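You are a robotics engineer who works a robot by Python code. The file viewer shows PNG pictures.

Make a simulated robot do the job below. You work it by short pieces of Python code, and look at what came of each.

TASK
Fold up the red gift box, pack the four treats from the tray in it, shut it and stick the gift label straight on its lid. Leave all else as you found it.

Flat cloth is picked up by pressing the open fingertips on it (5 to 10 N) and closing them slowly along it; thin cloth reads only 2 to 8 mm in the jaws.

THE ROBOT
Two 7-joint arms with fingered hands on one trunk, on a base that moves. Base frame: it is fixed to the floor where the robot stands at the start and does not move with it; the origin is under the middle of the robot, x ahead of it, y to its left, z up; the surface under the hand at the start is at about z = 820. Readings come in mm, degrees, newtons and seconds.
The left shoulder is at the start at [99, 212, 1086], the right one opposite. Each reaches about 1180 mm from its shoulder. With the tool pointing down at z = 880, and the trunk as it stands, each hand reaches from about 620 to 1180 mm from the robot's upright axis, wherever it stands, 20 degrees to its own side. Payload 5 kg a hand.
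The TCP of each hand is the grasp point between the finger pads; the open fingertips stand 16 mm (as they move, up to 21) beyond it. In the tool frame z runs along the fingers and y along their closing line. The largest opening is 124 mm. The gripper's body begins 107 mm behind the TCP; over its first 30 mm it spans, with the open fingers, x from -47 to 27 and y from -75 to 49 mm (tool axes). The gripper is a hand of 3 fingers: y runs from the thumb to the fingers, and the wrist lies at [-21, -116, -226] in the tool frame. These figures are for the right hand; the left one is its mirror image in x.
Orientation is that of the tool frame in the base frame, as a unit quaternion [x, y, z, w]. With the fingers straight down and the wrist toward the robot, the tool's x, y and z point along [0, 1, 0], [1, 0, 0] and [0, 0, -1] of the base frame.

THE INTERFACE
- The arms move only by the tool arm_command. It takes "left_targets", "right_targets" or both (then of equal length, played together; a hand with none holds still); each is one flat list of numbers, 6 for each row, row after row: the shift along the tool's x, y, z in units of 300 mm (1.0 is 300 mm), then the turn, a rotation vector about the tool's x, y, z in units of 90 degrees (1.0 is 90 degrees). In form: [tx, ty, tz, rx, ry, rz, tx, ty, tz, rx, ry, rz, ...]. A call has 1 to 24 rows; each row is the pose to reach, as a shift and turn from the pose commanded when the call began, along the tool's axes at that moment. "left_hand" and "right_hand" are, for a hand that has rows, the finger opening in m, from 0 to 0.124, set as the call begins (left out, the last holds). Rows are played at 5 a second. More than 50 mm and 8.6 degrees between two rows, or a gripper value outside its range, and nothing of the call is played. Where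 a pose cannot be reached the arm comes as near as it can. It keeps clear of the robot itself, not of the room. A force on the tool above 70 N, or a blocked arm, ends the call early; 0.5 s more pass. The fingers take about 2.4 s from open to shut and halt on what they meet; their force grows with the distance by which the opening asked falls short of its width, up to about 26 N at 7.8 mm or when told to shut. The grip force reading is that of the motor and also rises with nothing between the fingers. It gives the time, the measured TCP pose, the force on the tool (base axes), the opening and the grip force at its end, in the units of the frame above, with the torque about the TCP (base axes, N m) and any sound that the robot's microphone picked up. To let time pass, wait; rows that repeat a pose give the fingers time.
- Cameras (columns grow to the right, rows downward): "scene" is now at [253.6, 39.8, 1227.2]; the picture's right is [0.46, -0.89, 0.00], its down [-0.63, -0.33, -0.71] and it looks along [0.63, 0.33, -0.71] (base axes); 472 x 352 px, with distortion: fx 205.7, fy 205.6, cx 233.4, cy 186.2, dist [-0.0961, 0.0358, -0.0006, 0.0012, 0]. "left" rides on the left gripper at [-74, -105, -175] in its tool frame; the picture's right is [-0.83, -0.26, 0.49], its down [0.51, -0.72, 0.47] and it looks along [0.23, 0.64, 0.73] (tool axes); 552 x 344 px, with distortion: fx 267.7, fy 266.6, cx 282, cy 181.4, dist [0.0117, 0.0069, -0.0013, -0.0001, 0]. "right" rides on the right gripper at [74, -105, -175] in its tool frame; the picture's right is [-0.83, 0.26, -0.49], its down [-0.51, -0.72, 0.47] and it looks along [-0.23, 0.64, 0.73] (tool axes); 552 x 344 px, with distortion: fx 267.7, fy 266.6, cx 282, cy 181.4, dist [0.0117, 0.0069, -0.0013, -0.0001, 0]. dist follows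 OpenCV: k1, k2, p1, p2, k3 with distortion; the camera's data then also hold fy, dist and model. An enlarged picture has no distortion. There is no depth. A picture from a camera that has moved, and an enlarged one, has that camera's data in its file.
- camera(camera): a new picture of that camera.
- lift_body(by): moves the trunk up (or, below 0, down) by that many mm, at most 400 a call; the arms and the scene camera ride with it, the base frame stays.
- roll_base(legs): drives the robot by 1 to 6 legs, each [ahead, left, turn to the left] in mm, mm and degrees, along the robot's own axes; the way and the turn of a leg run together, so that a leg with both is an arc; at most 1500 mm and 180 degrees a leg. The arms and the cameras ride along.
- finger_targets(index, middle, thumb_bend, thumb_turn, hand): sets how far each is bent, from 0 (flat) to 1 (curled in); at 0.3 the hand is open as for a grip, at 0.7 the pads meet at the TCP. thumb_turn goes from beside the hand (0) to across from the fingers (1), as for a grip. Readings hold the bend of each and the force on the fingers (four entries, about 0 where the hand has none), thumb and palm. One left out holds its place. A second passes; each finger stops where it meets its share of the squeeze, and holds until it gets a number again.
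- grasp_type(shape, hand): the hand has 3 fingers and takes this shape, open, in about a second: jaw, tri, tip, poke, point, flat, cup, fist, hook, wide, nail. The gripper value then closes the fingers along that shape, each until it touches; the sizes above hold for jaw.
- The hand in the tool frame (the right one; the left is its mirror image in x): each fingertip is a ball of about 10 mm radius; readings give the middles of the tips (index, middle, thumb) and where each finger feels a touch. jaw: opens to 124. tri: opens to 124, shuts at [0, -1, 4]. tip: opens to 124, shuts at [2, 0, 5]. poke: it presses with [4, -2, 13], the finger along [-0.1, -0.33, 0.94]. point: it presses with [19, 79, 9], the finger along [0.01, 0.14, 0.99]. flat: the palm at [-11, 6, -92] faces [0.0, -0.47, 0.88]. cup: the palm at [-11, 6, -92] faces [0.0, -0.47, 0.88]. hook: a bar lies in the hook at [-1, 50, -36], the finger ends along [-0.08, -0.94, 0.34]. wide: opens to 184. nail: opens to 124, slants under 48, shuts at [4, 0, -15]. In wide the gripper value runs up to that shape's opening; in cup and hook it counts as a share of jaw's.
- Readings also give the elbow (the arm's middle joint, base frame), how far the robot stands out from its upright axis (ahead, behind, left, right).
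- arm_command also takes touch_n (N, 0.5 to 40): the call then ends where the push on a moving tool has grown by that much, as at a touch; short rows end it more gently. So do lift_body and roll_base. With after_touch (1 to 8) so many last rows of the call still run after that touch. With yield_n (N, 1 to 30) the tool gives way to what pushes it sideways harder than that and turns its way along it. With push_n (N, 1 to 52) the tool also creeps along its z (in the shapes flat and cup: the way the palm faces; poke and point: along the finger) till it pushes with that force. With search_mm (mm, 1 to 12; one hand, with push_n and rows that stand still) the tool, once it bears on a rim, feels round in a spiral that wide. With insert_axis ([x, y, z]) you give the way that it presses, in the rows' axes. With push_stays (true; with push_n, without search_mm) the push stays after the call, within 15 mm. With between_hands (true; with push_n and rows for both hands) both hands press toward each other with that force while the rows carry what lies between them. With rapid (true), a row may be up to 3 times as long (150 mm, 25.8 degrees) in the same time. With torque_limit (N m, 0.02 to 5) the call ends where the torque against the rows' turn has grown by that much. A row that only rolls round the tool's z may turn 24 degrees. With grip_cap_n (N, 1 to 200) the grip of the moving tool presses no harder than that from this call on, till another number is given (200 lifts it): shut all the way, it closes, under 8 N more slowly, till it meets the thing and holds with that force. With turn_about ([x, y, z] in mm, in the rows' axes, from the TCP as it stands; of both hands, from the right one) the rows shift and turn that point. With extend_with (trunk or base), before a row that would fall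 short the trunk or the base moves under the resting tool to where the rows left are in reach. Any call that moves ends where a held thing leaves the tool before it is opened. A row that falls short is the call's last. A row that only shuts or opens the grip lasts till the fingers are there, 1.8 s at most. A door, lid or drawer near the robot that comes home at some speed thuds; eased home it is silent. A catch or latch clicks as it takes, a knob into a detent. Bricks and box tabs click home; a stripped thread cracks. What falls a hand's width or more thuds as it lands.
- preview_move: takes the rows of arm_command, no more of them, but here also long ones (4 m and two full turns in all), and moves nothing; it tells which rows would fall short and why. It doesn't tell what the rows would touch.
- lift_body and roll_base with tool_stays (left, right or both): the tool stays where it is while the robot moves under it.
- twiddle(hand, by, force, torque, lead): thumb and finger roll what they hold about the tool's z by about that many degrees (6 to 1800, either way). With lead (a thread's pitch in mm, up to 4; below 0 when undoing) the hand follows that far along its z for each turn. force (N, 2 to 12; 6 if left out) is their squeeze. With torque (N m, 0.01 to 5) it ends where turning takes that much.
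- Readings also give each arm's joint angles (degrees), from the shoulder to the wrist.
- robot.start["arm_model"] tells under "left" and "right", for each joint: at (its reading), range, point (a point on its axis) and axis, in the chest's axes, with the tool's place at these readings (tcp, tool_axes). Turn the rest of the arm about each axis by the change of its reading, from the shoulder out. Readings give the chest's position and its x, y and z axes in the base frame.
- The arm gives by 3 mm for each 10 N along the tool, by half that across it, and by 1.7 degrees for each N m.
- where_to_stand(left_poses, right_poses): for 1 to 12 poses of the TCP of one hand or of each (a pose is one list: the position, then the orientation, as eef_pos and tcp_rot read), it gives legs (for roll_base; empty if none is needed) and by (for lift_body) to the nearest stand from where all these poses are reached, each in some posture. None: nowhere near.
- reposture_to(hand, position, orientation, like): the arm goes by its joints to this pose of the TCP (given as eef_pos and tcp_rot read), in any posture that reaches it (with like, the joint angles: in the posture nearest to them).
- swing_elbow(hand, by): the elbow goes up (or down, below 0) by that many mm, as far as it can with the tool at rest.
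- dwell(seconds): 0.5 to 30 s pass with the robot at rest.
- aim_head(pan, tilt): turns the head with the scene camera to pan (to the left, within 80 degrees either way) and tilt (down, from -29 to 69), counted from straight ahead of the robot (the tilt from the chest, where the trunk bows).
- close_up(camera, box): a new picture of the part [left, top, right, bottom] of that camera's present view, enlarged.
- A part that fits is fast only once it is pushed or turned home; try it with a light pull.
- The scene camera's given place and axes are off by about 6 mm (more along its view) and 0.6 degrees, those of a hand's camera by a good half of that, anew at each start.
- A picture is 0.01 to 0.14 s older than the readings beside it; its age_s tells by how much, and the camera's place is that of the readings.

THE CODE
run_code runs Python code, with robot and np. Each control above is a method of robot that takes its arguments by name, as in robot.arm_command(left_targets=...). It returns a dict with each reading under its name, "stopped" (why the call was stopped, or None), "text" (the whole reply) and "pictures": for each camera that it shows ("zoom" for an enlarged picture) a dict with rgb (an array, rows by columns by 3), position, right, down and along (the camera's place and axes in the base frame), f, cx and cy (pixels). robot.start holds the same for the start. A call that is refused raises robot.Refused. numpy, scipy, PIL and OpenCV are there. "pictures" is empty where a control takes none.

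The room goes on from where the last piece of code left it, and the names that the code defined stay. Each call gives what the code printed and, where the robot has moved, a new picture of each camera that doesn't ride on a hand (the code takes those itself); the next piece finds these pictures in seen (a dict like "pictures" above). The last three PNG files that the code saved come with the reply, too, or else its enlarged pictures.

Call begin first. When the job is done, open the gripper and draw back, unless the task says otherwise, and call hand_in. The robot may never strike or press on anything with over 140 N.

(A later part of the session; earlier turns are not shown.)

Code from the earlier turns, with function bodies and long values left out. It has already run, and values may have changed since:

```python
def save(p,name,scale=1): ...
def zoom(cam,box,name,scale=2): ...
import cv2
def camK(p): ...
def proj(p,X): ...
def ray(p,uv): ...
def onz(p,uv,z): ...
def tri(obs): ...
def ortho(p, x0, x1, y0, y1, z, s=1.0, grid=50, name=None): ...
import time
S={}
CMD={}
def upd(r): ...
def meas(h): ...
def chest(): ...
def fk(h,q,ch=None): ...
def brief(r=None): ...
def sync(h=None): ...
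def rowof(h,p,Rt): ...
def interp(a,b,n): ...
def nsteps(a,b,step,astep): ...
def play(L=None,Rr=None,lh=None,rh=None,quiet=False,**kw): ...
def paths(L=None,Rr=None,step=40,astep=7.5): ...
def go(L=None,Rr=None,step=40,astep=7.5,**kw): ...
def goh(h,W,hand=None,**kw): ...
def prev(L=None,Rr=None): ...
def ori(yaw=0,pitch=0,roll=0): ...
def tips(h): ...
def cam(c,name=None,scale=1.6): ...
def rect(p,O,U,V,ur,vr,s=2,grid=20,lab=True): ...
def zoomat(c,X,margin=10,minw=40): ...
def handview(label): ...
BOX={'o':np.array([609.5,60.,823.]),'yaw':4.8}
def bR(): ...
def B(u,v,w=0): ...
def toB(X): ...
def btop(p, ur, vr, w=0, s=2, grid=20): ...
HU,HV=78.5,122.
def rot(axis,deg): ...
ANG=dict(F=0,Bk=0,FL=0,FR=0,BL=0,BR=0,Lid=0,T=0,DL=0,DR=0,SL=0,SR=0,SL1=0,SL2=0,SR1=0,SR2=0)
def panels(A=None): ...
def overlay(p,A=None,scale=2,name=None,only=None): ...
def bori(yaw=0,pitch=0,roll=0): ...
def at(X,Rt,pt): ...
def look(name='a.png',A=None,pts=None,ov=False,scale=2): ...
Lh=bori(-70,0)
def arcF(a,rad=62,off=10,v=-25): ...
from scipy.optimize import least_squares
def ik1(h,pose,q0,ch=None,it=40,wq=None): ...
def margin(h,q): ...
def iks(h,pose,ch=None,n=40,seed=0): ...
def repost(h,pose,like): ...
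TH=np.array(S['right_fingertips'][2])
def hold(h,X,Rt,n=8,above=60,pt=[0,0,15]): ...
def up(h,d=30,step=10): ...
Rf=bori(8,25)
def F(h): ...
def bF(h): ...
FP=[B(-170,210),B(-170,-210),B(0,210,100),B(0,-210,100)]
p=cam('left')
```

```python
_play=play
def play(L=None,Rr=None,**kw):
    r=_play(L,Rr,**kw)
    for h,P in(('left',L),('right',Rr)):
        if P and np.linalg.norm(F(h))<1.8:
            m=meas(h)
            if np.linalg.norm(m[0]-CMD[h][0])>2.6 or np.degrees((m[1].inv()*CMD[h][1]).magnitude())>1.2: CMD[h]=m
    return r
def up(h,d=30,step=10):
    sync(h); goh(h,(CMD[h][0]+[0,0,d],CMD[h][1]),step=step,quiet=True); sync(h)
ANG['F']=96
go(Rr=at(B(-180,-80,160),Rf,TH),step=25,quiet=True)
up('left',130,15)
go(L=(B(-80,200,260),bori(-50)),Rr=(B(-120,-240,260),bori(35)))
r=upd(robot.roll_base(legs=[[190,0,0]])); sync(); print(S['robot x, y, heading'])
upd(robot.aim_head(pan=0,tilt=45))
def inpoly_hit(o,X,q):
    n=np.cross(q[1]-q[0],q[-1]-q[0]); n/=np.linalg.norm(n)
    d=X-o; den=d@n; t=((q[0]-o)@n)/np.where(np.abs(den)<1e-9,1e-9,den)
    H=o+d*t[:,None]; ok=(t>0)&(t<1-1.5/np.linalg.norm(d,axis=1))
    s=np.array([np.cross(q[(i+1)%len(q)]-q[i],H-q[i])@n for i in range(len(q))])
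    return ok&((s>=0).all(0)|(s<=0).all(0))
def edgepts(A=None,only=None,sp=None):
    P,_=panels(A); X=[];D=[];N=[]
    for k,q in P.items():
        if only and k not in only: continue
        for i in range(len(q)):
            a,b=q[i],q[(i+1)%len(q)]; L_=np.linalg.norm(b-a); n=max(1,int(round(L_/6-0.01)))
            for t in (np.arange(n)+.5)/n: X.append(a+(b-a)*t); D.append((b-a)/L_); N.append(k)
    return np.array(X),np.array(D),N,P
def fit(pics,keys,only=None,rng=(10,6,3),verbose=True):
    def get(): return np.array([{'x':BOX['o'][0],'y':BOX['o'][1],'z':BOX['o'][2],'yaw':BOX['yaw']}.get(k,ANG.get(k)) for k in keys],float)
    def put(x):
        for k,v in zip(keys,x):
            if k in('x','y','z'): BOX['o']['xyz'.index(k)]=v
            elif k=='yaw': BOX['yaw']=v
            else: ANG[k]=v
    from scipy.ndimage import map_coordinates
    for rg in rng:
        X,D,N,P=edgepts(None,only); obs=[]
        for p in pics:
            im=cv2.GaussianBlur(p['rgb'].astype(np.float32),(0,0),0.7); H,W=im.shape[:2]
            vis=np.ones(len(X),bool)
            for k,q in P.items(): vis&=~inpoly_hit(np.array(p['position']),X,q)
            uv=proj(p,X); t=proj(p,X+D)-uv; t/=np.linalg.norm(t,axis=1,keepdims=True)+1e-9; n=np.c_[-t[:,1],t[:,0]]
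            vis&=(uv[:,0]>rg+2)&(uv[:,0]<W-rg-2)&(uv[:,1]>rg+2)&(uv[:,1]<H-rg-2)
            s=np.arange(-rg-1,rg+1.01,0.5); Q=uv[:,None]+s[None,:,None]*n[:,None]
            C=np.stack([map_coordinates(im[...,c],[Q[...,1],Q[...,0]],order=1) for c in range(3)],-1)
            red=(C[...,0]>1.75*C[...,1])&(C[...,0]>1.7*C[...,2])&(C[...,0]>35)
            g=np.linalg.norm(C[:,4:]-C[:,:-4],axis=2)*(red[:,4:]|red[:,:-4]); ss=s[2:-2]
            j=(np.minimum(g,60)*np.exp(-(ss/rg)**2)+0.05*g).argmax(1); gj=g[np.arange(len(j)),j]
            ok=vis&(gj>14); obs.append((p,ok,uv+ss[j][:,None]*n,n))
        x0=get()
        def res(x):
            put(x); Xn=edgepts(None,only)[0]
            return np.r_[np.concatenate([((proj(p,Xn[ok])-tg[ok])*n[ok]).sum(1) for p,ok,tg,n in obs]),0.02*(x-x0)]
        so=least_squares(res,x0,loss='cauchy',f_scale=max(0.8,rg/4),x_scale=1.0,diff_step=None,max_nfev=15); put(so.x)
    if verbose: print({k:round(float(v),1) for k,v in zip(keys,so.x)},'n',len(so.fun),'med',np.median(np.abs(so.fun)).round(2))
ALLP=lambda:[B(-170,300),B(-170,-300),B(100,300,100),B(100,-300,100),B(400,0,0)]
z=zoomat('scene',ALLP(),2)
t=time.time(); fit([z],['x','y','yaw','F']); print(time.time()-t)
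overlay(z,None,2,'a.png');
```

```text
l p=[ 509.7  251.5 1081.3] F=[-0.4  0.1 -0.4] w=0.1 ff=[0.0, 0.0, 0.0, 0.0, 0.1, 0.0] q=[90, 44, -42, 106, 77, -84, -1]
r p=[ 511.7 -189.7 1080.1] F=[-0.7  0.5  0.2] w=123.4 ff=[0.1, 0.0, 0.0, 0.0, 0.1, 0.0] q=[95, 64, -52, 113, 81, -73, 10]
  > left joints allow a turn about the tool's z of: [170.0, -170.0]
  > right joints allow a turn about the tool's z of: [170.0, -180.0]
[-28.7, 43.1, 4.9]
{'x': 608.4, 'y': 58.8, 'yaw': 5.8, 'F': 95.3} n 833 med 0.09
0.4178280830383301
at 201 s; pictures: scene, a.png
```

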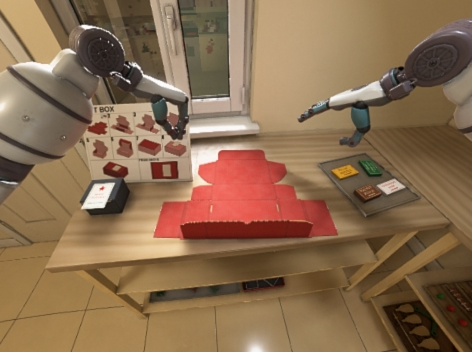

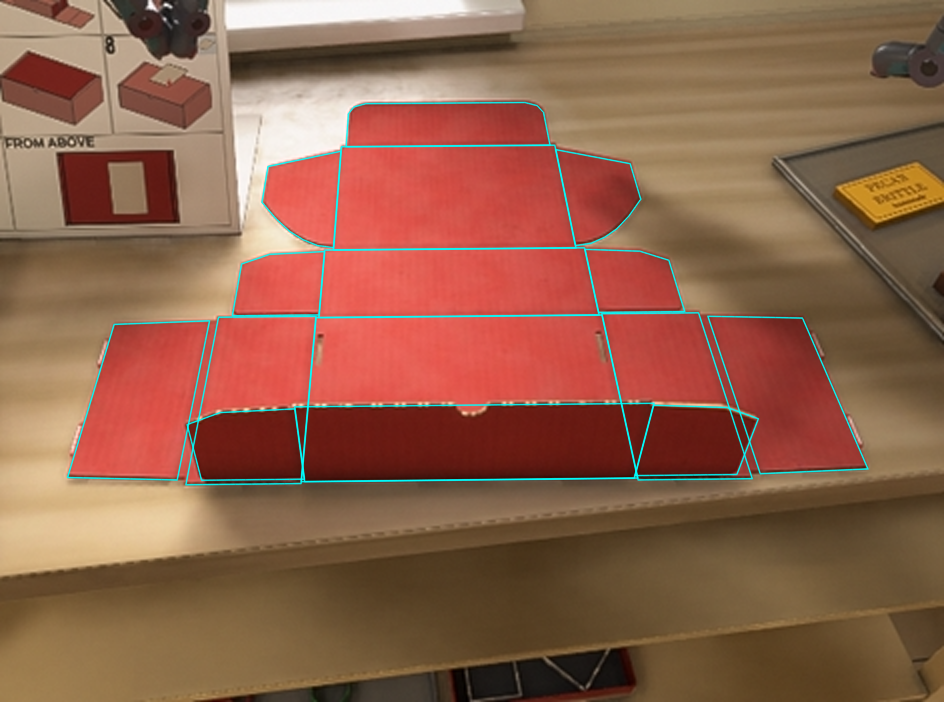

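```python
upd(robot.grasp_type(shape='nail',hand='right')); play(Rr=[CMD['right']]*12,rh=0.04,quiet=True); print(S['right_fingertips'])
Lh=bori(-70)
hold('left',B(0,75),Lh,n=12,above=120)
IX=np.array(S['right_fingertips'][0])
Rn=bori(10,-10)
W=[at(B(200,-80,150),Rn,IX),at(B(410,-50,60),Rn,IX),at(B(410,-50,10),Rn,IX)]
prev(Rr=W)
for m,q,e in iks('right',W[2])[:3]: print(round(m),q.round(),e.round())
```

```text
[[4.4, 29.5, -15.1], [-12.5, -4.0, -57.5], [2.5, -31.0, -16.3]]
l p=[603.2 132.8 838.4] F=[-0.7  1.7 12.6] w=0.1 ff=[0.0, 0.1, 0.0, 0.1, 0.0, 0.0] q=[71, 40, -52, 113, 67, -69, -13]
r p=[ 695.6 -172.7 1080.5] F=[0.2 0.4 1.1] w=40.6 ff=[0.1, 0.1, 0.0, 0.0, 0.0, 0.1] q=[95, 64, -52, 113, 81, -73, 10]
  > left joints allow a turn about the tool's z of: [180.0, -90.0]
every row is in reach
36 [104.  13. -79.  39.  68. -58.  17.] [ 530. -196. 1120.]
36 [104.  13. -80.  39.  68. -58.  17.] [ 531. -196. 1121.]
35 [100.  12. -69.  39.  59. -61.  16.] [ 526. -191. 1100.]
at 211 s; pictures: scene
```

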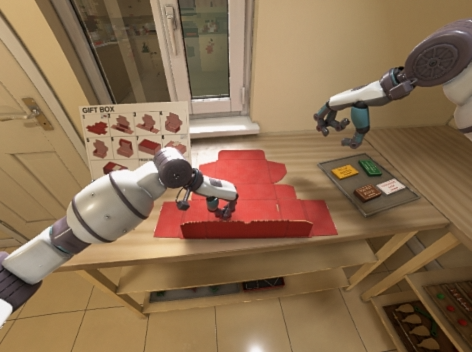

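```python
go(Rr=[at(B(200,-80,150),Rn,IX),at(B(412,-50,60),Rn,IX),at(B(412,-50,25),Rn,IX)],step=30)
r=go(Rr=at(B(412,-50,0),Rn,IX),step=2,touch_n=2)
print(toB(tips('right')))
z=zoomat('right',[B(370,-90),B(430,-10,30),B(330,-50,30)],10); overlay(z,None,2,'a.png')
p=cam('right','b.png')
z=zoomat('left',[B(370,-110),B(430,110,30),B(330,-50,30)],10); save(z,'c.png',2)
```

```text
l p=[603.2 132.9 838.4] F=[ 1.   0.4 11.8] w=0.1 ff=[0.1, 0.1, 0.0, 0.0, 0.0, 0.0] q=[71, 40, -52, 113, 67, -69, -13]
r p=[994.7  39.1 837.9] F=[ 0.4  0.4 -0.2] w=40.6 ff=[0.1, 0.1, 0.0, 0.0, 0.0, 0.0] q=[100, 12, -66, 39, 57, -63, 14]
  > right joints allow a turn about the tool's z of: [50.0, -20.0]
l p=[603.2 133.  838.4] F=[ 1.1 -1.2 10.9] w=0.1 ff=[0.0, 0.0, 0.0, 0.0, 0.0, 0.0] q=[71, 40, -52, 113, 67, -69, -13]
r p=[995.6  38.1 820. ] F=[0.4 0.4 2. ] w=39.5 ff=[1.9, 0.0, 0.0, 0.1, 0.0, 0.0] q=[100, 11, -65, 37, 56, -61, 14]
STOPPED: stopped in row 11 (right hand): the force on the tool changed by as much as was asked; the commanded pose now lies on the row's line, as far along as the tool got
  > right joints allow a turn about the tool's z of: [50.0, -20.0]
  > stopped in row 11 (right hand): the force on the tool changed by as much as was asked; the commanded pose now lies on the row's line, as far along as the tool got
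[[414.5 -51.3   5.8]
 [391.1 -70.7  55.4]
 [355.4 -62.   19.3]]
at 219 s; pictures: scene, a.png, b.png, c.png
```

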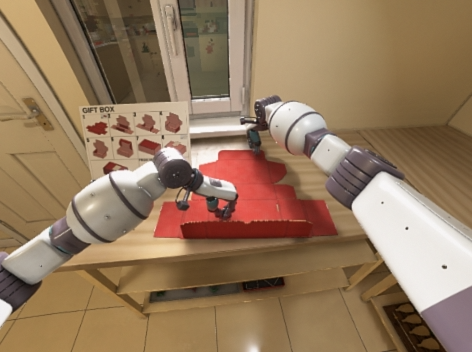

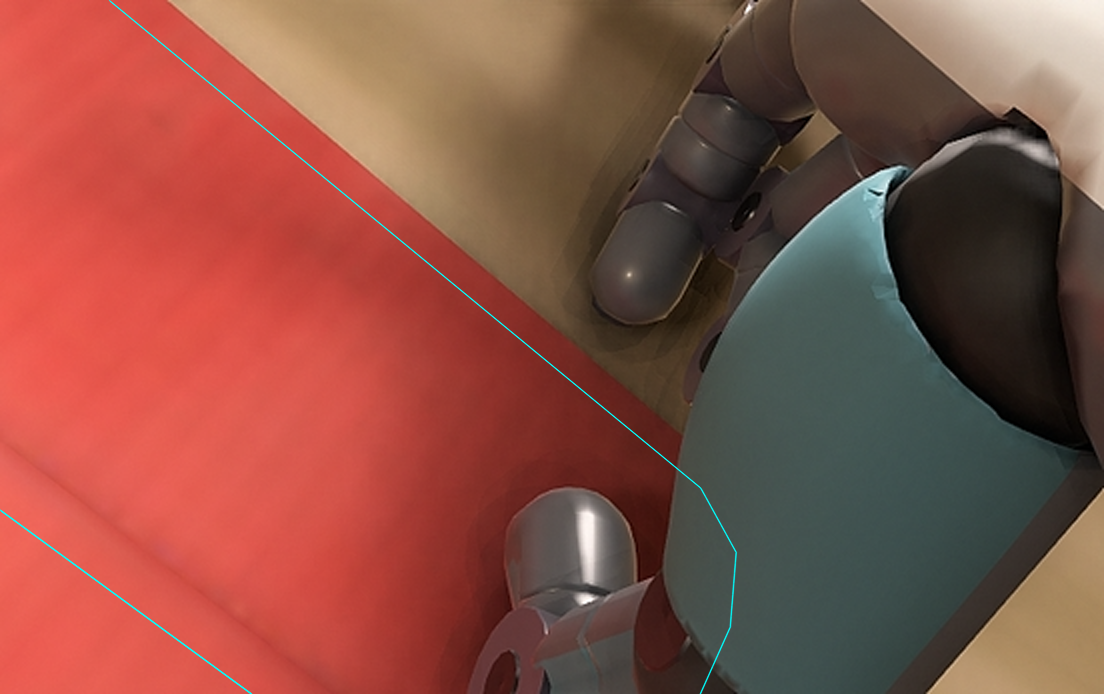

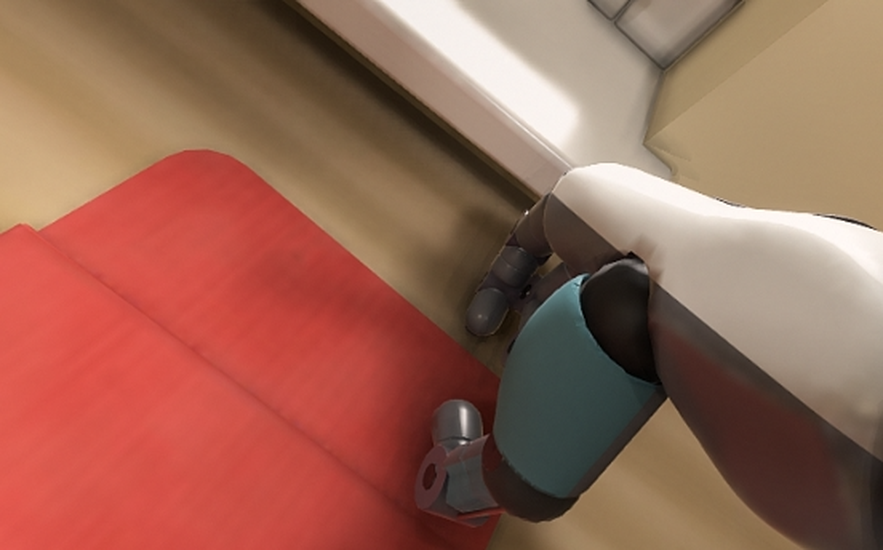

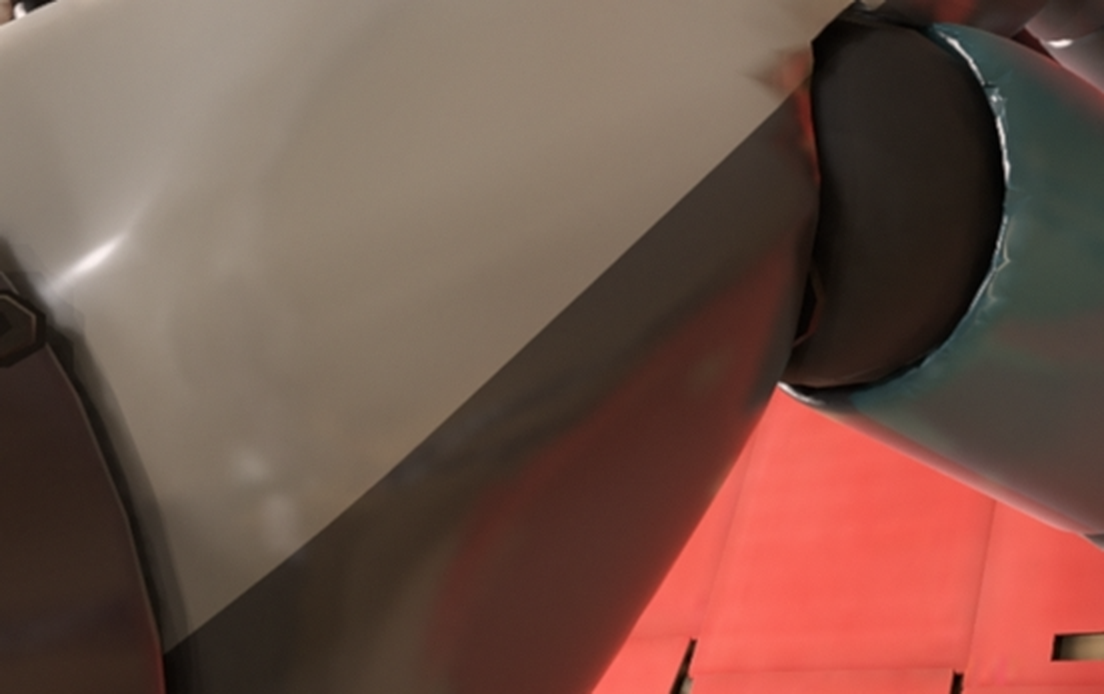

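```python
def shift(h,d): return (CMD[h][0]+bR().apply(d),CMD[h][1])
keep=play
p0=CMD['right']
for i in range(6):
    r=_play(None,interp(CMD['right'],shift('right',[-3,0,0]),2),quiet=True); upd(robot.dwell(seconds=0.5))
    print(i,toB(tips('right')[0]),bF('right'),S['right_finger forces'],bF('left'))
    if abs(bF('right')[0])>5: break
z=zoomat('right',[B(370,-90),B(430,-10,30),B(330,-50,30)],10); overlay(z,None,2,'a.png')
p=cam('right','b.png')
```

```text
0 [411.  -49.4   7. ] [0.8 0.3 2.8] [2.3, 0.0, 0.1, 0.1, 0.1, 0.0] [ 0.8 -0.2 11.7]
1 [408.5 -50.2   7.6] [-0.1 -0.4  0.8] [1.1, 0.0, 0.1, 0.0, 0.1, 0.1] [ 0.   0.4 11.2]
2 [406.6 -50.5   6.2] [-0.3  0.2  2.2] [1.4, 0.0, 0.1, 0.1, 0.0, 0.0] [ 0.6 -0.3 11. ]
3 [404.2 -49.9   7.2] [ 3.9 -0.7  1.9] [5.0, 0.0, 0.0, 0.1, 0.0, 0.0] [-0.7 -0.1 11. ]
4 [400.8 -50.9   7. ] [ 7.4 -0.8  1.5] [8.3, 0.1, 0.0, 0.0, 0.0, 0.1] [-1.6  1.7 12.7]
at 225 s; pictures: scene, a.png, b.png
```

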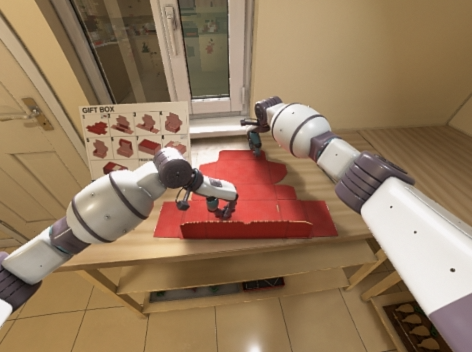

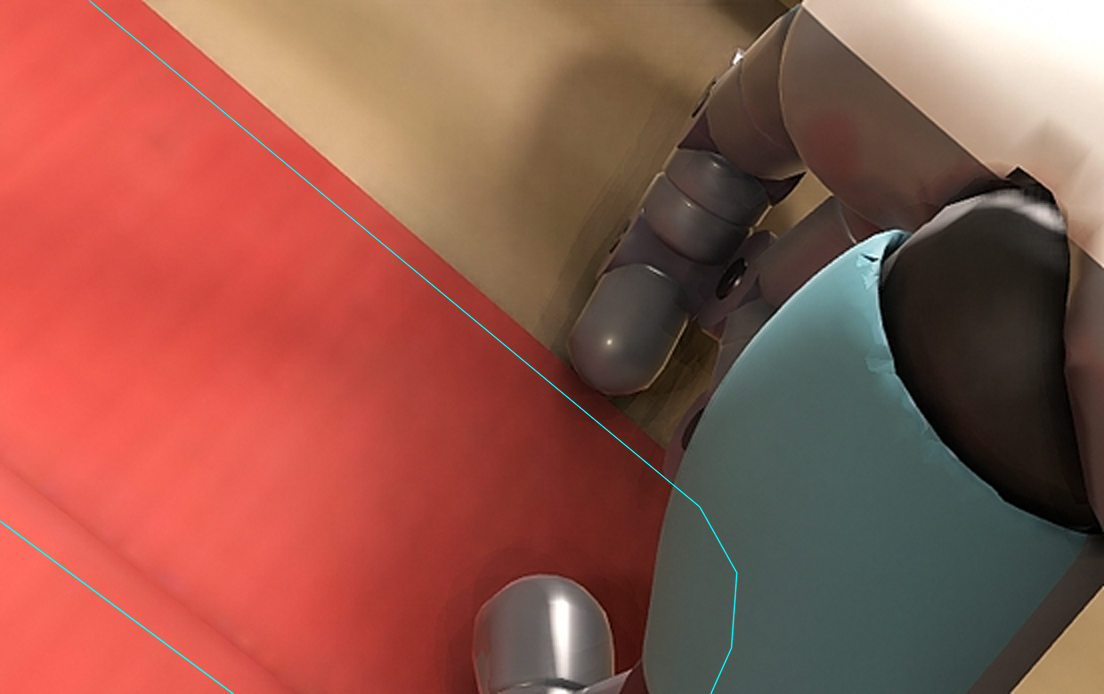

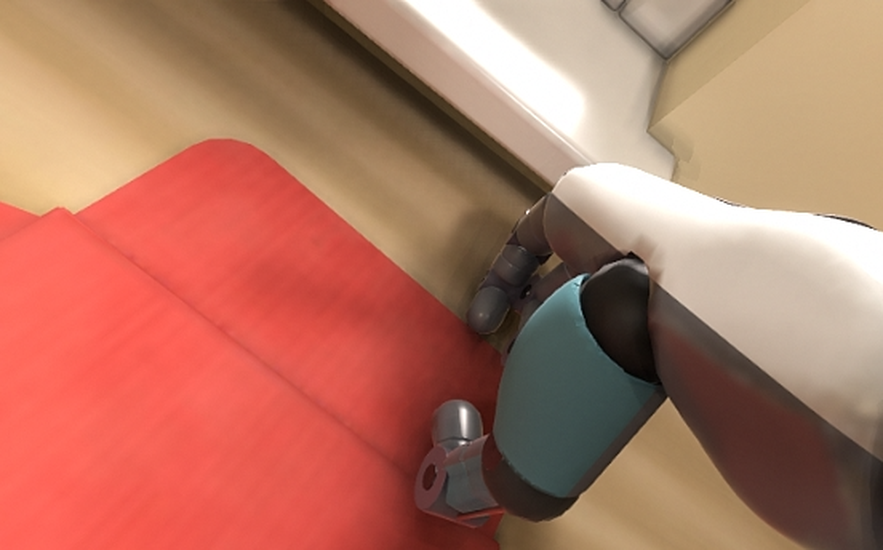

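```python
for i in range(4):
    r=_play(None,interp(CMD['right'],shift('right',[-0.2*i,0,5]),3),quiet=True); upd(robot.dwell(seconds=0.5))
    print(i,toB(tips('right')[0]),bF('right'),S['right_finger forces'],bF('left'))
z=zoomat('right',[B(370,-90),B(430,-10,30),B(330,-50,30)],10); overlay(z,None,2,'a.png')
p=cam('right','b.png')
z=look('c.png',pts=[B(150,200),B(150,-200),B(420,200,60),B(420,-200,60)],ov=True)
```

```text
0 [400.9 -52.3  13.3] [ 7.9 -2.2 -0.2] [7.6, 0.0, 0.0, 0.0, 0.0, 0.0] [-3.9  1.5 12.9]
1 [399.7 -51.3  18.4] [ 6.3 -1.8  0.9] [5.4, 0.0, 0.0, 0.0, 0.0, 0.0] [-3.3  1.8 13. ]
2 [399.1 -50.3  22.5] [ 2.1 -1.8 -0.1] [2.6, 0.0, 0.0, 0.2, 0.0, 0.1] [-1.8  1.3 11.9]
3 [399.2 -51.8  25.7] [ 2.4 -0.5  0. ] [2.2, 0.0, 0.0, 0.1, 0.0, 0.1] [-2.   1.  11.9]
at 231 s; pictures: scene, a.png, b.png, c.png
```

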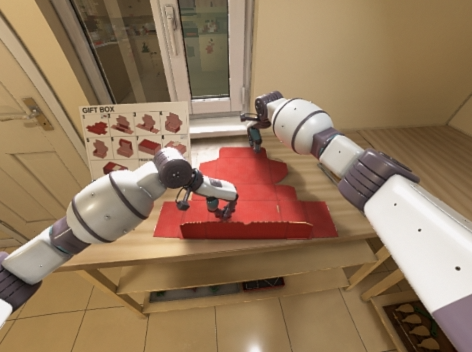

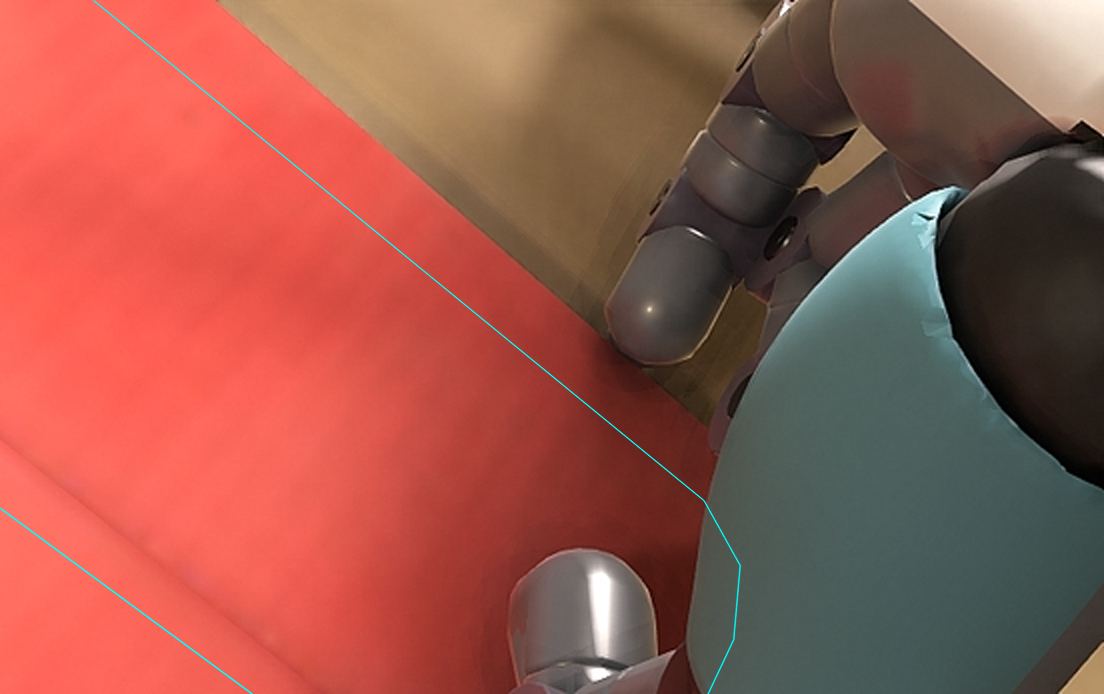

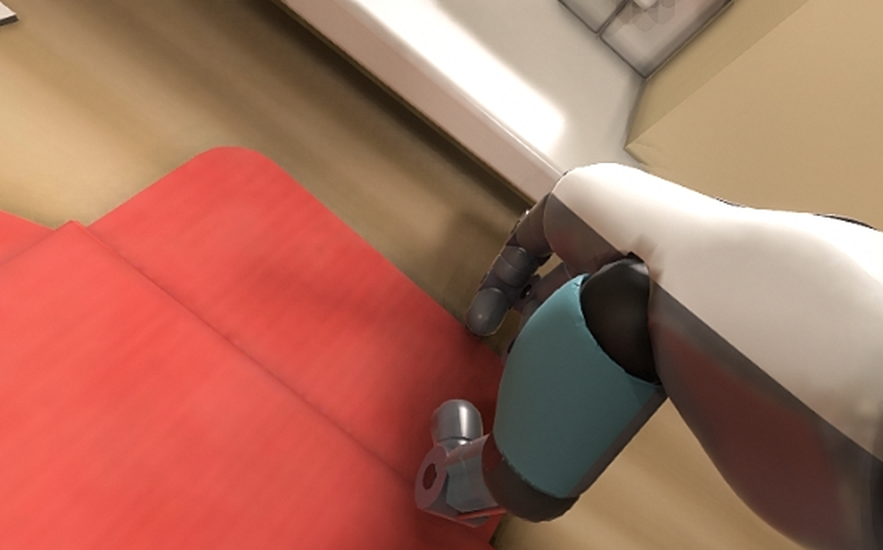

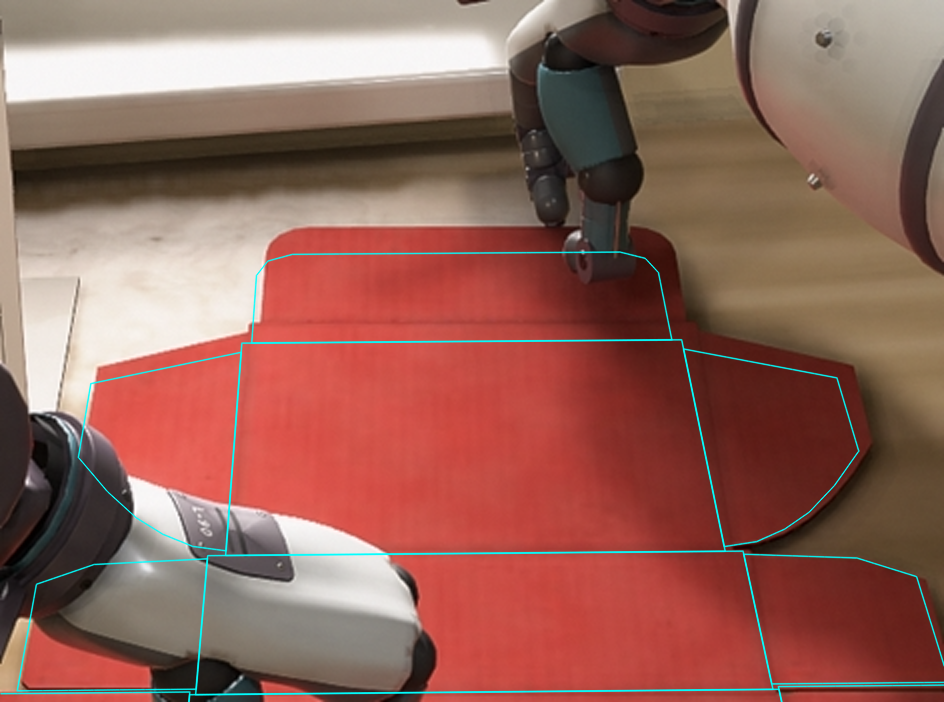

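```python
tb=toB(CMD['right'][0]+CMD['right'][1].apply(IX)); print(tb)
r0=np.hypot(tb[0]-HU,tb[2]+2); ph0=np.degrees(np.arctan2(tb[2]+2,tb[0]-HU)); print(r0,ph0)
def lidpose(ph,extra=0):
    r=r0-(1.0+17*(min(ph,63)/63)**1.6 if ph>ph0+1 else 0)-max(0,ph-63)*0.5-extra
    a=np.radians(ph); pit=-10+min(ph-ph0,60)*0.6
    return at(B(HU+r*np.cos(a),tb[1],-2+r*np.sin(a)),bori(10,pit),IX)
prev(Rr=[lidpose(p) for p in(20,40,60,80,95)])
for ph in (8,12,16,20,25,30):
    r=_play(None,interp(CMD['right'],lidpose(ph),5),quiet=True)
    print(ph,toB(tips('right')[0]),bF('right'),S['right_finger forces'][0],bF('left'))
p=cam('right','b.png')
z=look('c.png',pts=[B(50,200),B(50,-200),B(420,200,200),B(420,-200,200)],ov=True)
```

```text
[397.3 -49.5  27.9]
320.17186071014595 5.350958243639022
every row is in reach
8 [396.  -52.7  41.5] [ 5.4 -1.1  0.2] 5.6 [-3.4  0.6 11.5]
12 [391.5 -49.6  63.7] [ 0.   0.2 -0.7] 0.1 [-0.9  0.6 12.3]
16 [384.  -51.6  85.6] [ 1.2 -0.3  0.3] 0.0 [-1.2  0.9 12. ]
20 [378.4 -50.3 106.9] [0.3 0.1 0.9] 0.1 [-1.3 -0.6 11.4]
25 [365.2 -48.9 131.4] [ 0.3 -0.2  0.1] 0.0 [-2.   0.3 12.4]
30 [352.9 -48.7 155.2] [ 0.6 -0.2 -0.6] 0.1 [-2.6 -0.  11.7]
at 240 s; pictures: scene, b.png, c.png
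```

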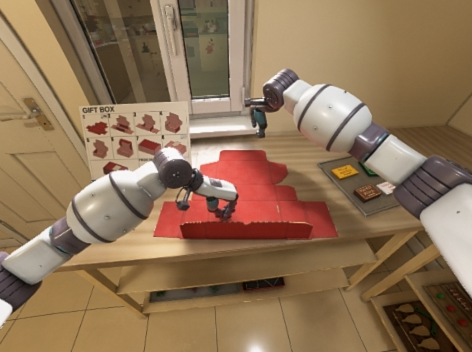

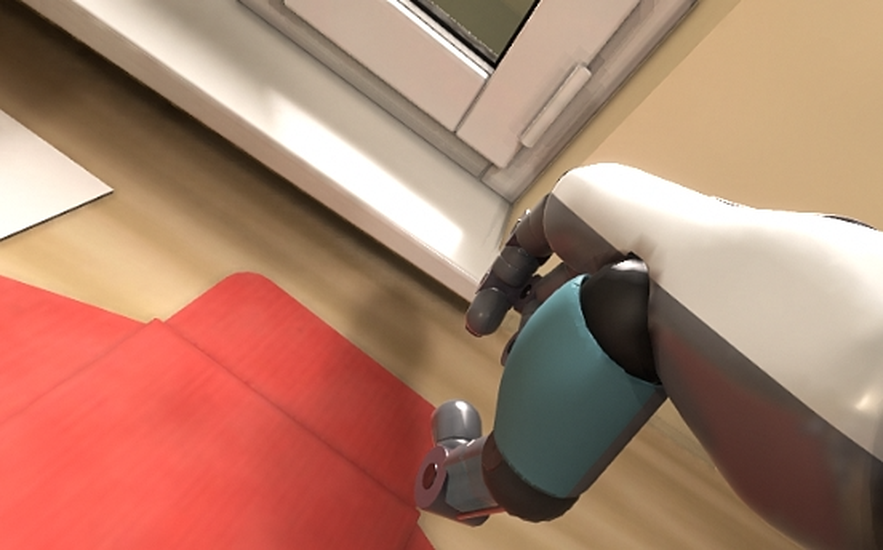

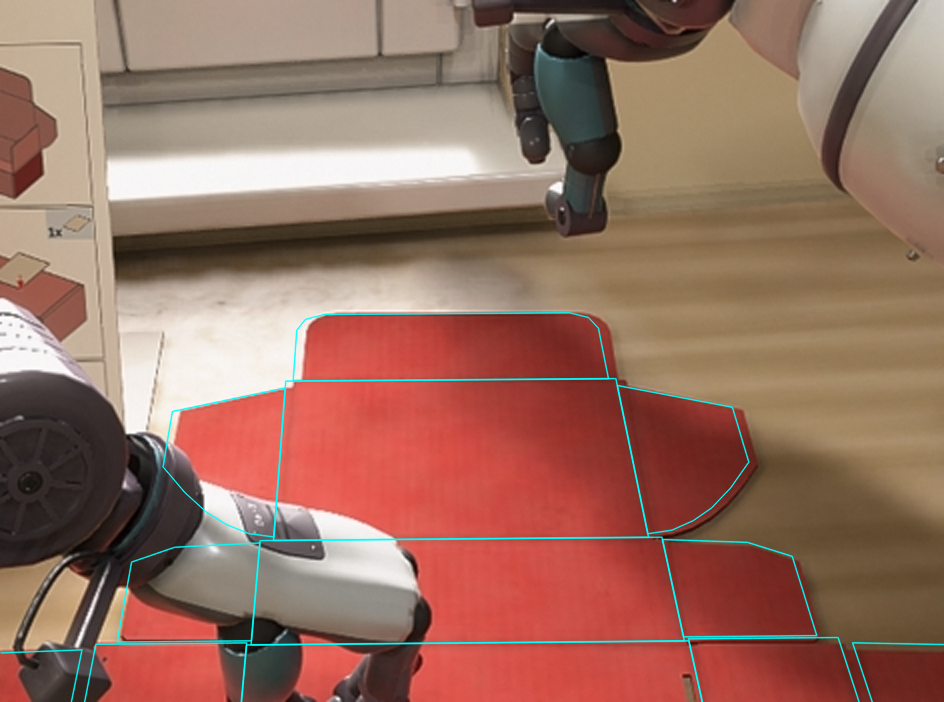

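```python
def fing(h,n=3,**k):
    for i in range(n):
        b0=np.array(S[h+'_bend']); r=upd(robot.finger_targets(hand=h,**k))
        if np.abs(np.array(S[h+'_bend'])-b0).max()<0.015: break
    print(S[h+'_fingertips'],S[h+'_bend'],S[h+'_finger forces']); return r
go(Rr=at(B(250,-80,170),bori(10,12),IX),quiet=True)
fing('right',thumb_turn=0.25,thumb_bend=0.3)
for m in(0.85,0.78,0.7,0.62,0.55,0.45,0.3,0.15): fing('right',middle=m)
z=zoomat('scene',ALLP(),2); fit([z],['x','y','yaw','F']); overlay(z,None,2,'a.png')
p=cam('right','b.png')
```

```text
[[3.9, 30.0, -13.6], [-12.5, -4.0, -57.5], [89.7, -68.4, -26.5]] [0.68, 0.93, 0.29, 0.49] [0.0, 0.1, 0.0, 0.1, 0.1, 0.0]
[[3.9, 30.0, -13.6], [-14.4, -15.9, -33.9], [118.9, -54.0, -57.7]] [0.68, 0.85, 0.33, 0.27] [0.0, 0.0, 0.0, 0.0, 0.0, 0.0]
[[3.9, 30.0, -13.6], [-15.0, -7.8, -15.1], [118.9, -54.0, -57.7]] [0.68, 0.78, 0.33, 0.27] [0.0, 0.0, 0.0, 0.2, 0.1, 0.0]
[[3.9, 30.0, -13.6], [-16.5, 8.7, 5.1], [118.9, -54.0, -57.7]] [0.68, 0.7, 0.34, 0.23] [0.1, 0.0, 0.1, 0.1, 0.1, 0.0]
[[4.3, 30.9, -14.1], [-15.1, 20.9, 5.7], [118.9, -54.0, -57.7]] [0.67, 0.63, 0.34, 0.23] [0.0, 0.0, 0.1, 0.0, 0.0, 0.0]
[[4.3, 30.9, -14.1], [-16.1, 32.5, 5.5], [118.9, -54.0, -57.7]] [0.67, 0.55, 0.34, 0.23] [0.0, 0.0, 0.0, 0.0, 0.0, 0.0]
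[[4.4, 30.6, -13.7], [-16.1, 48.3, 4.4], [117.9, -52.8, -58.3]] [0.67, 0.45, 0.34, 0.24] [0.0, 0.1, 0.1, 0.0, 0.1, 0.1]
[[4.4, 30.6, -13.7], [-15.9, 72.6, 4.6], [117.9, -52.8, -58.3]] [0.68, 0.3, 0.34, 0.24] [0.0, 0.0, 0.0, 0.0, 0.0, 0.1]
[[2.7, 29.8, -13.6], [-15.1, 103.2, -3.9], [117.9, -52.8, -58.3]] [0.68, 0.15, 0.34, 0.24] [0.0, 0.0, 0.1, 0.0, 0.1, 0.0]
{'x': 605.3, 'y': 58.6, 'yaw': 4.8, 'F': 95.5} n 727 med 0.17
at 262 s; pictures: scene, a.png, b.png
```

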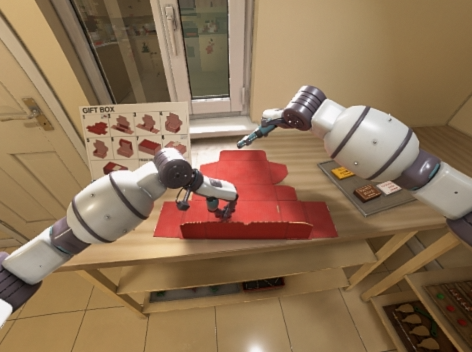

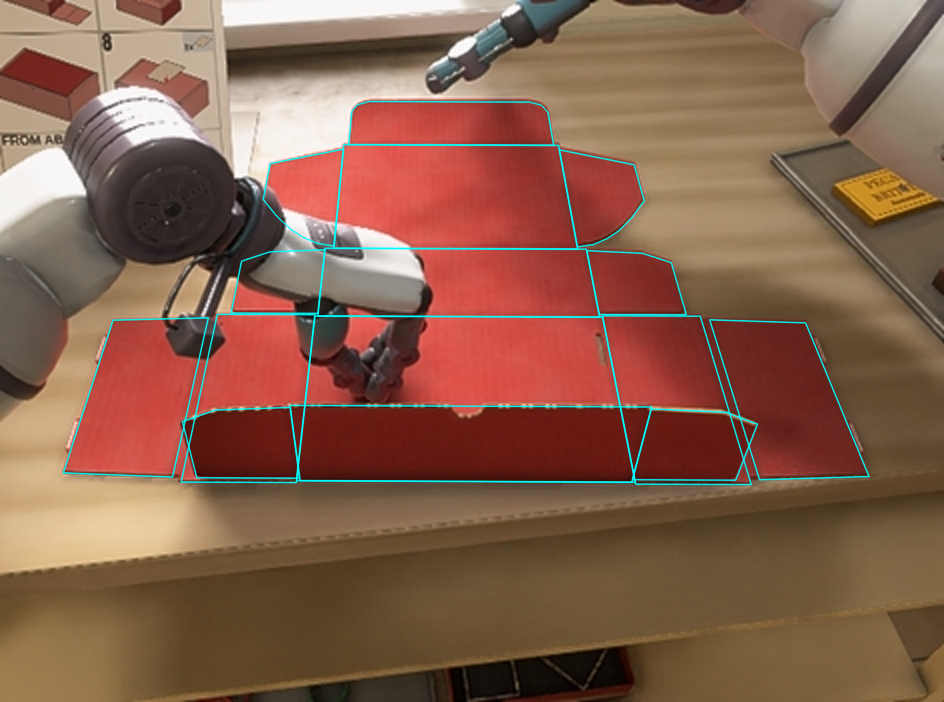

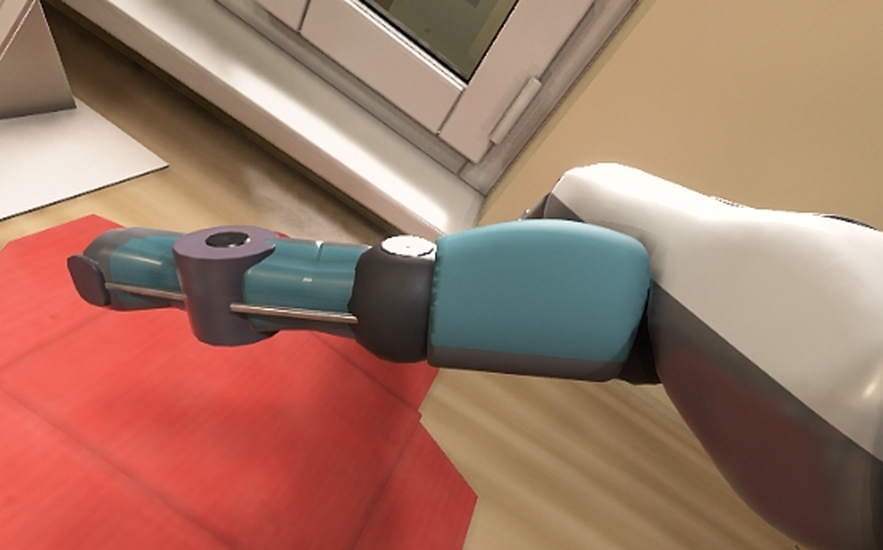

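```python
IX=np.array(S['right_fingertips'][0]); Rn=bori(5,14)
go(Rr=[at(B(414,-65,70),Rn,IX),at(B(414,-65,22),Rn,IX)],step=25,touch_n=4)
r=go(Rr=at(B(414,-65,0),Rn,IX),step=2,touch_n=2,quiet=True)
print(toB(tips('right')),S['right_finger forces'])
_play(None,interp(CMD['right'],shift('right',[0,0,-0.7]),2),quiet=True)
for i in range(9):
    r=_play(None,interp(CMD['right'],shift('right',[-2.5,0,0]),2),quiet=True); upd(robot.dwell(seconds=0.5))
    print(i,toB(tips('right')[0]),bF('right'),S['right_finger forces'][:2],bF('left'))
    if abs(bF('right')[0])>3: break
z=look('c.png',pts=[B(300,60),B(300,-160),B(440,60,60),B(440,-160,60)],ov=True)
```

```text
l p=[600.8 133.5 838.3] F=[ 0.   0.6 11. ] w=0.1 ff=[0.0, 0.0, 0.0, 0.0, 0.0, 0.0] q=[71, 40, -52, 113, 67, -69, -13]
r p=[995.9  23.9 857.5] F=[0.  0.3 0.1] w=134.3 ff=[0.1, 0.2, 0.1, 0.1, 0.0, 0.0] q=[91, 25, -65, 68, 30, -51, 44]
STOPPED: stopped in row 9 (right hand): the force on the tool changed by as much as was asked; the commanded pose now lies on the row's line, as far along as the tool got
  > right joints allow a turn about the tool's z of: [100.0, -80.0]
  > stopped in row 9 (right hand): the force on the tool changed by as much as was asked; the commanded pose now lies on the row's line, as far along as the tool got
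STOPPED stopped in row 2 (right hand): the force on the tool changed by as much as was asked; the commanded pose now lies on the row's line, as far along as the tool got
[[411.8 -62.2  55.5]
 [486.4 -74.8  63.7]
 [311.2  44.7  78.8]] [0.0, 0.1, 0.1, 0.0, 0.1, 0.0]
0 [408.8 -63.9  54.9] [-0.4  0.3  0.2] [0.0, 0.0] [-2.3  0.3 11.8]
1 [407.1 -64.1  54.6] [ 0.5 -0.4  0.3] [0.1, 0.1] [-1.6  0.5 11.6]
2 [403.7 -63.6  55.1] [ 0.8  0.8 -0.5] [0.1, 0.1] [-1.3  0.5 11.5]
3 [402.6 -63.5  54.4] [ 0.1 -0.   0.1] [0.0, 0.0] [-1.2  0.7 11.9]
4 [399.3 -64.2  54.7] [-0.5 -0.1  0.4] [0.1, 0.0] [-0.7 -0.2 11.8]
5 [395.4 -64.5  54.7] [-0.3 -0.5 -0.2] [0.0, 0.0] [-1.   1.  11.7]
6 [395.  -64.4  53.6] [-0.6 -0.8 -0.2] [0.1, 0.1] [-0.9  0.4 12.1]
7 [392.2 -62.9  55.2] [ 0.3  0.9 -0.4] [0.1, 0.1] [-1.9 -0.4 11.6]
8 [389.1 -63.4  54.5] [-0.6  0.1  0.1] [0.1, 0.1] [-0.7  0.5 12. ]
at 283 s; pictures: scene, c.png
```

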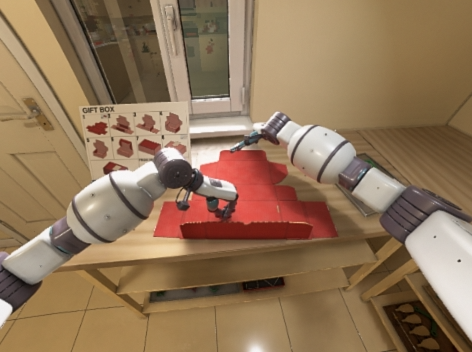

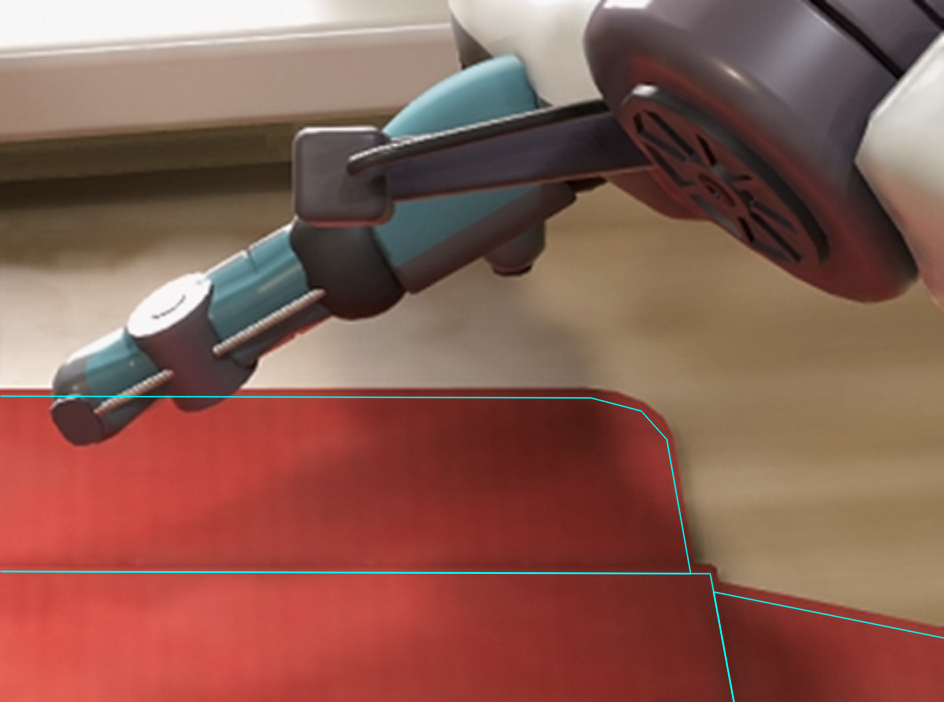

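```python
sync('right')
fing('right',middle=0.24)
IX=np.array(S['right_fingertips'][0]); Rn=bori(5,20)
print('heights',Rn.apply(np.array(S['right_fingertips'])))
r=go(Rr=[at(B(400,-70,50),Rn,IX),at(B(408,-70,22),Rn,IX)],step=10,touch_n=3)
if not r['stopped']:
    r=go(Rr=at(B(408,-70,0),Rn,IX),step=2,touch_n=2,quiet=True)
print(toB(tips('right')),S['right_finger forces'])
z=look('c.png',pts=[B(300,60),B(300,-160),B(440,60,60),B(440,-160,60)],ov=True)
```

```text
[[2.7, 29.8, -13.6], [-16.5, 84.2, 3.1], [117.9, -52.8, -58.3]] [0.68, 0.24, 0.34, 0.24] [0.1, 0.0, 0.0, 0.0, 0.0, 0.1]
heights [[ 22.6   6.6  23. ]
 [ 81.8  -2.6  25.9]
 [-88.6 104.4  36.7]]
l p=[600.9 133.5 838.3] F=[-0.6  0.7 11.6] w=0.1 ff=[0.0, 0.0, 0.0, 0.1, 0.0, 0.0] q=[71, 40, -52, 113, 67, -69, -13]
r p=[995.2  16.8 821.2] F=[ 0.2 -0.1 -0.3] w=134.3 ff=[0.0, 0.1, 0.0, 0.0, 0.0, 0.0] q=[87, 26, -64, 69, 21, -45, 50]
  > right joints allow a turn about the tool's z of: [110.0, -30.0]
STOPPED stopped in row 9 (right hand): the force on the tool changed by as much as was asked; the commanded pose now lies on the row's line, as far along as the tool got
[[407.4 -70.1   9.7]
 [466.6 -85.1  11.5]
 [305.9  35.9  22.7]] [0.8, 0.0, 0.0, 0.0, 0.1, 0.1]
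at 290 s; pictures: scene, c.png
```

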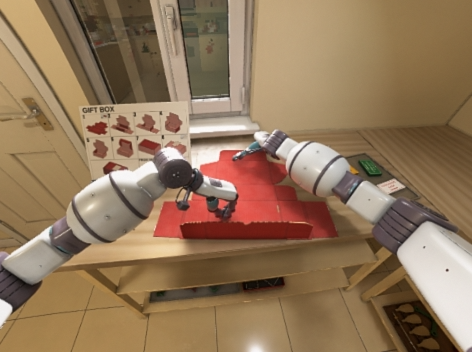

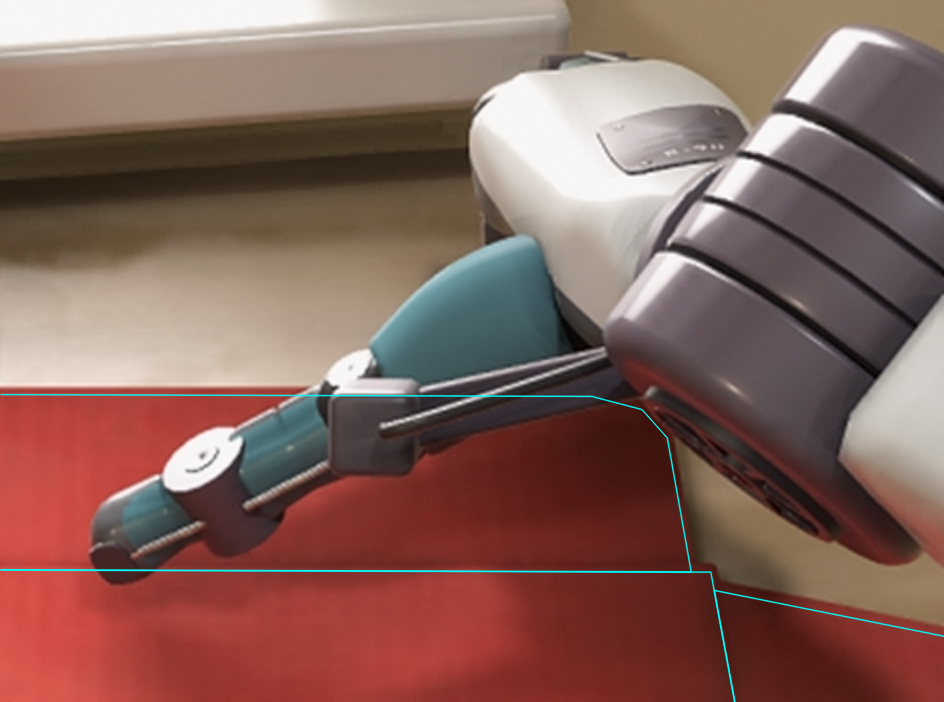

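```python
_play(None,interp(CMD['right'],shift('right',[0,0,-1.0]),2),quiet=True)
for i in range(9):
    r=_play(None,interp(CMD['right'],shift('right',[-2,0,0]),2),quiet=True); upd(robot.dwell(seconds=0.5))
    print(i,toB(tips('right')[0]),bF('right'),S['right_finger forces'][:2],bF('left'))
    if abs(bF('right')[0])>2.5: break
for i in range(5):
    r=_play(None,interp(CMD['right'],shift('right',[-0.3*i,0,5]),3),quiet=True); upd(robot.dwell(seconds=0.5))
    print(i,toB(tips('right')[0]),bF('right'),S['right_finger forces'][:2],bF('left'))
z=look('c.png',pts=[B(150,200),B(150,-200),B(420,200,60),B(420,-200,60)],ov=True)
```

```text
0 [406.7 -70.9  11. ] [0.5 0.6 3.2] [2.7, 0.0] [-1.   0.5 11.5]
1 [403.7 -70.9   8.7] [ 0.8 -0.3  3.1] [2.5, 0.0] [-0.1 -1.  10.8]
2 [403.2 -69.    9.8] [ 1.4 -0.5  2.6] [2.6, 0.0] [-0.   0.7 11.2]
3 [402.5 -69.7   7.6] [1.5 0.8 3.2] [2.9, 0.0] [-1.  -0.2 12. ]
4 [400.3 -69.5   9.1] [1.1 0.4 4. ] [3.8, 0.0] [-0.1  0.7 10.6]
5 [398.8 -71.7   9.3] [3.3 0.8 2.1] [3.7, 0.0] [-1.2 -1.  11.7]
0 [396.2 -70.   11.7] [ 3.8  0.2 -0.4] [2.3, 0.0] [-1.9  0.4 11.4]
1 [397.6 -70.1  17.4] [ 3.4 -0.6 -0.5] [2.3, 0.0] [-0.8  0.8 10.6]
2 [396.8 -70.7  21.9] [3.  0.2 0.2] [2.5, 0.1] [-1.2  0.4 11.7]
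3 [395.8 -70.2  27.8] [ 3.2 -0.8  0.2] [2.7, 0.1] [-0.9  1.1 11.6]
4 [394.8 -69.3  32.9] [ 0.4  0.4 -0.7] [0.0, 0.0] [-0.7  0.3 11.6]
at 305 s; pictures: scene, c.png
```

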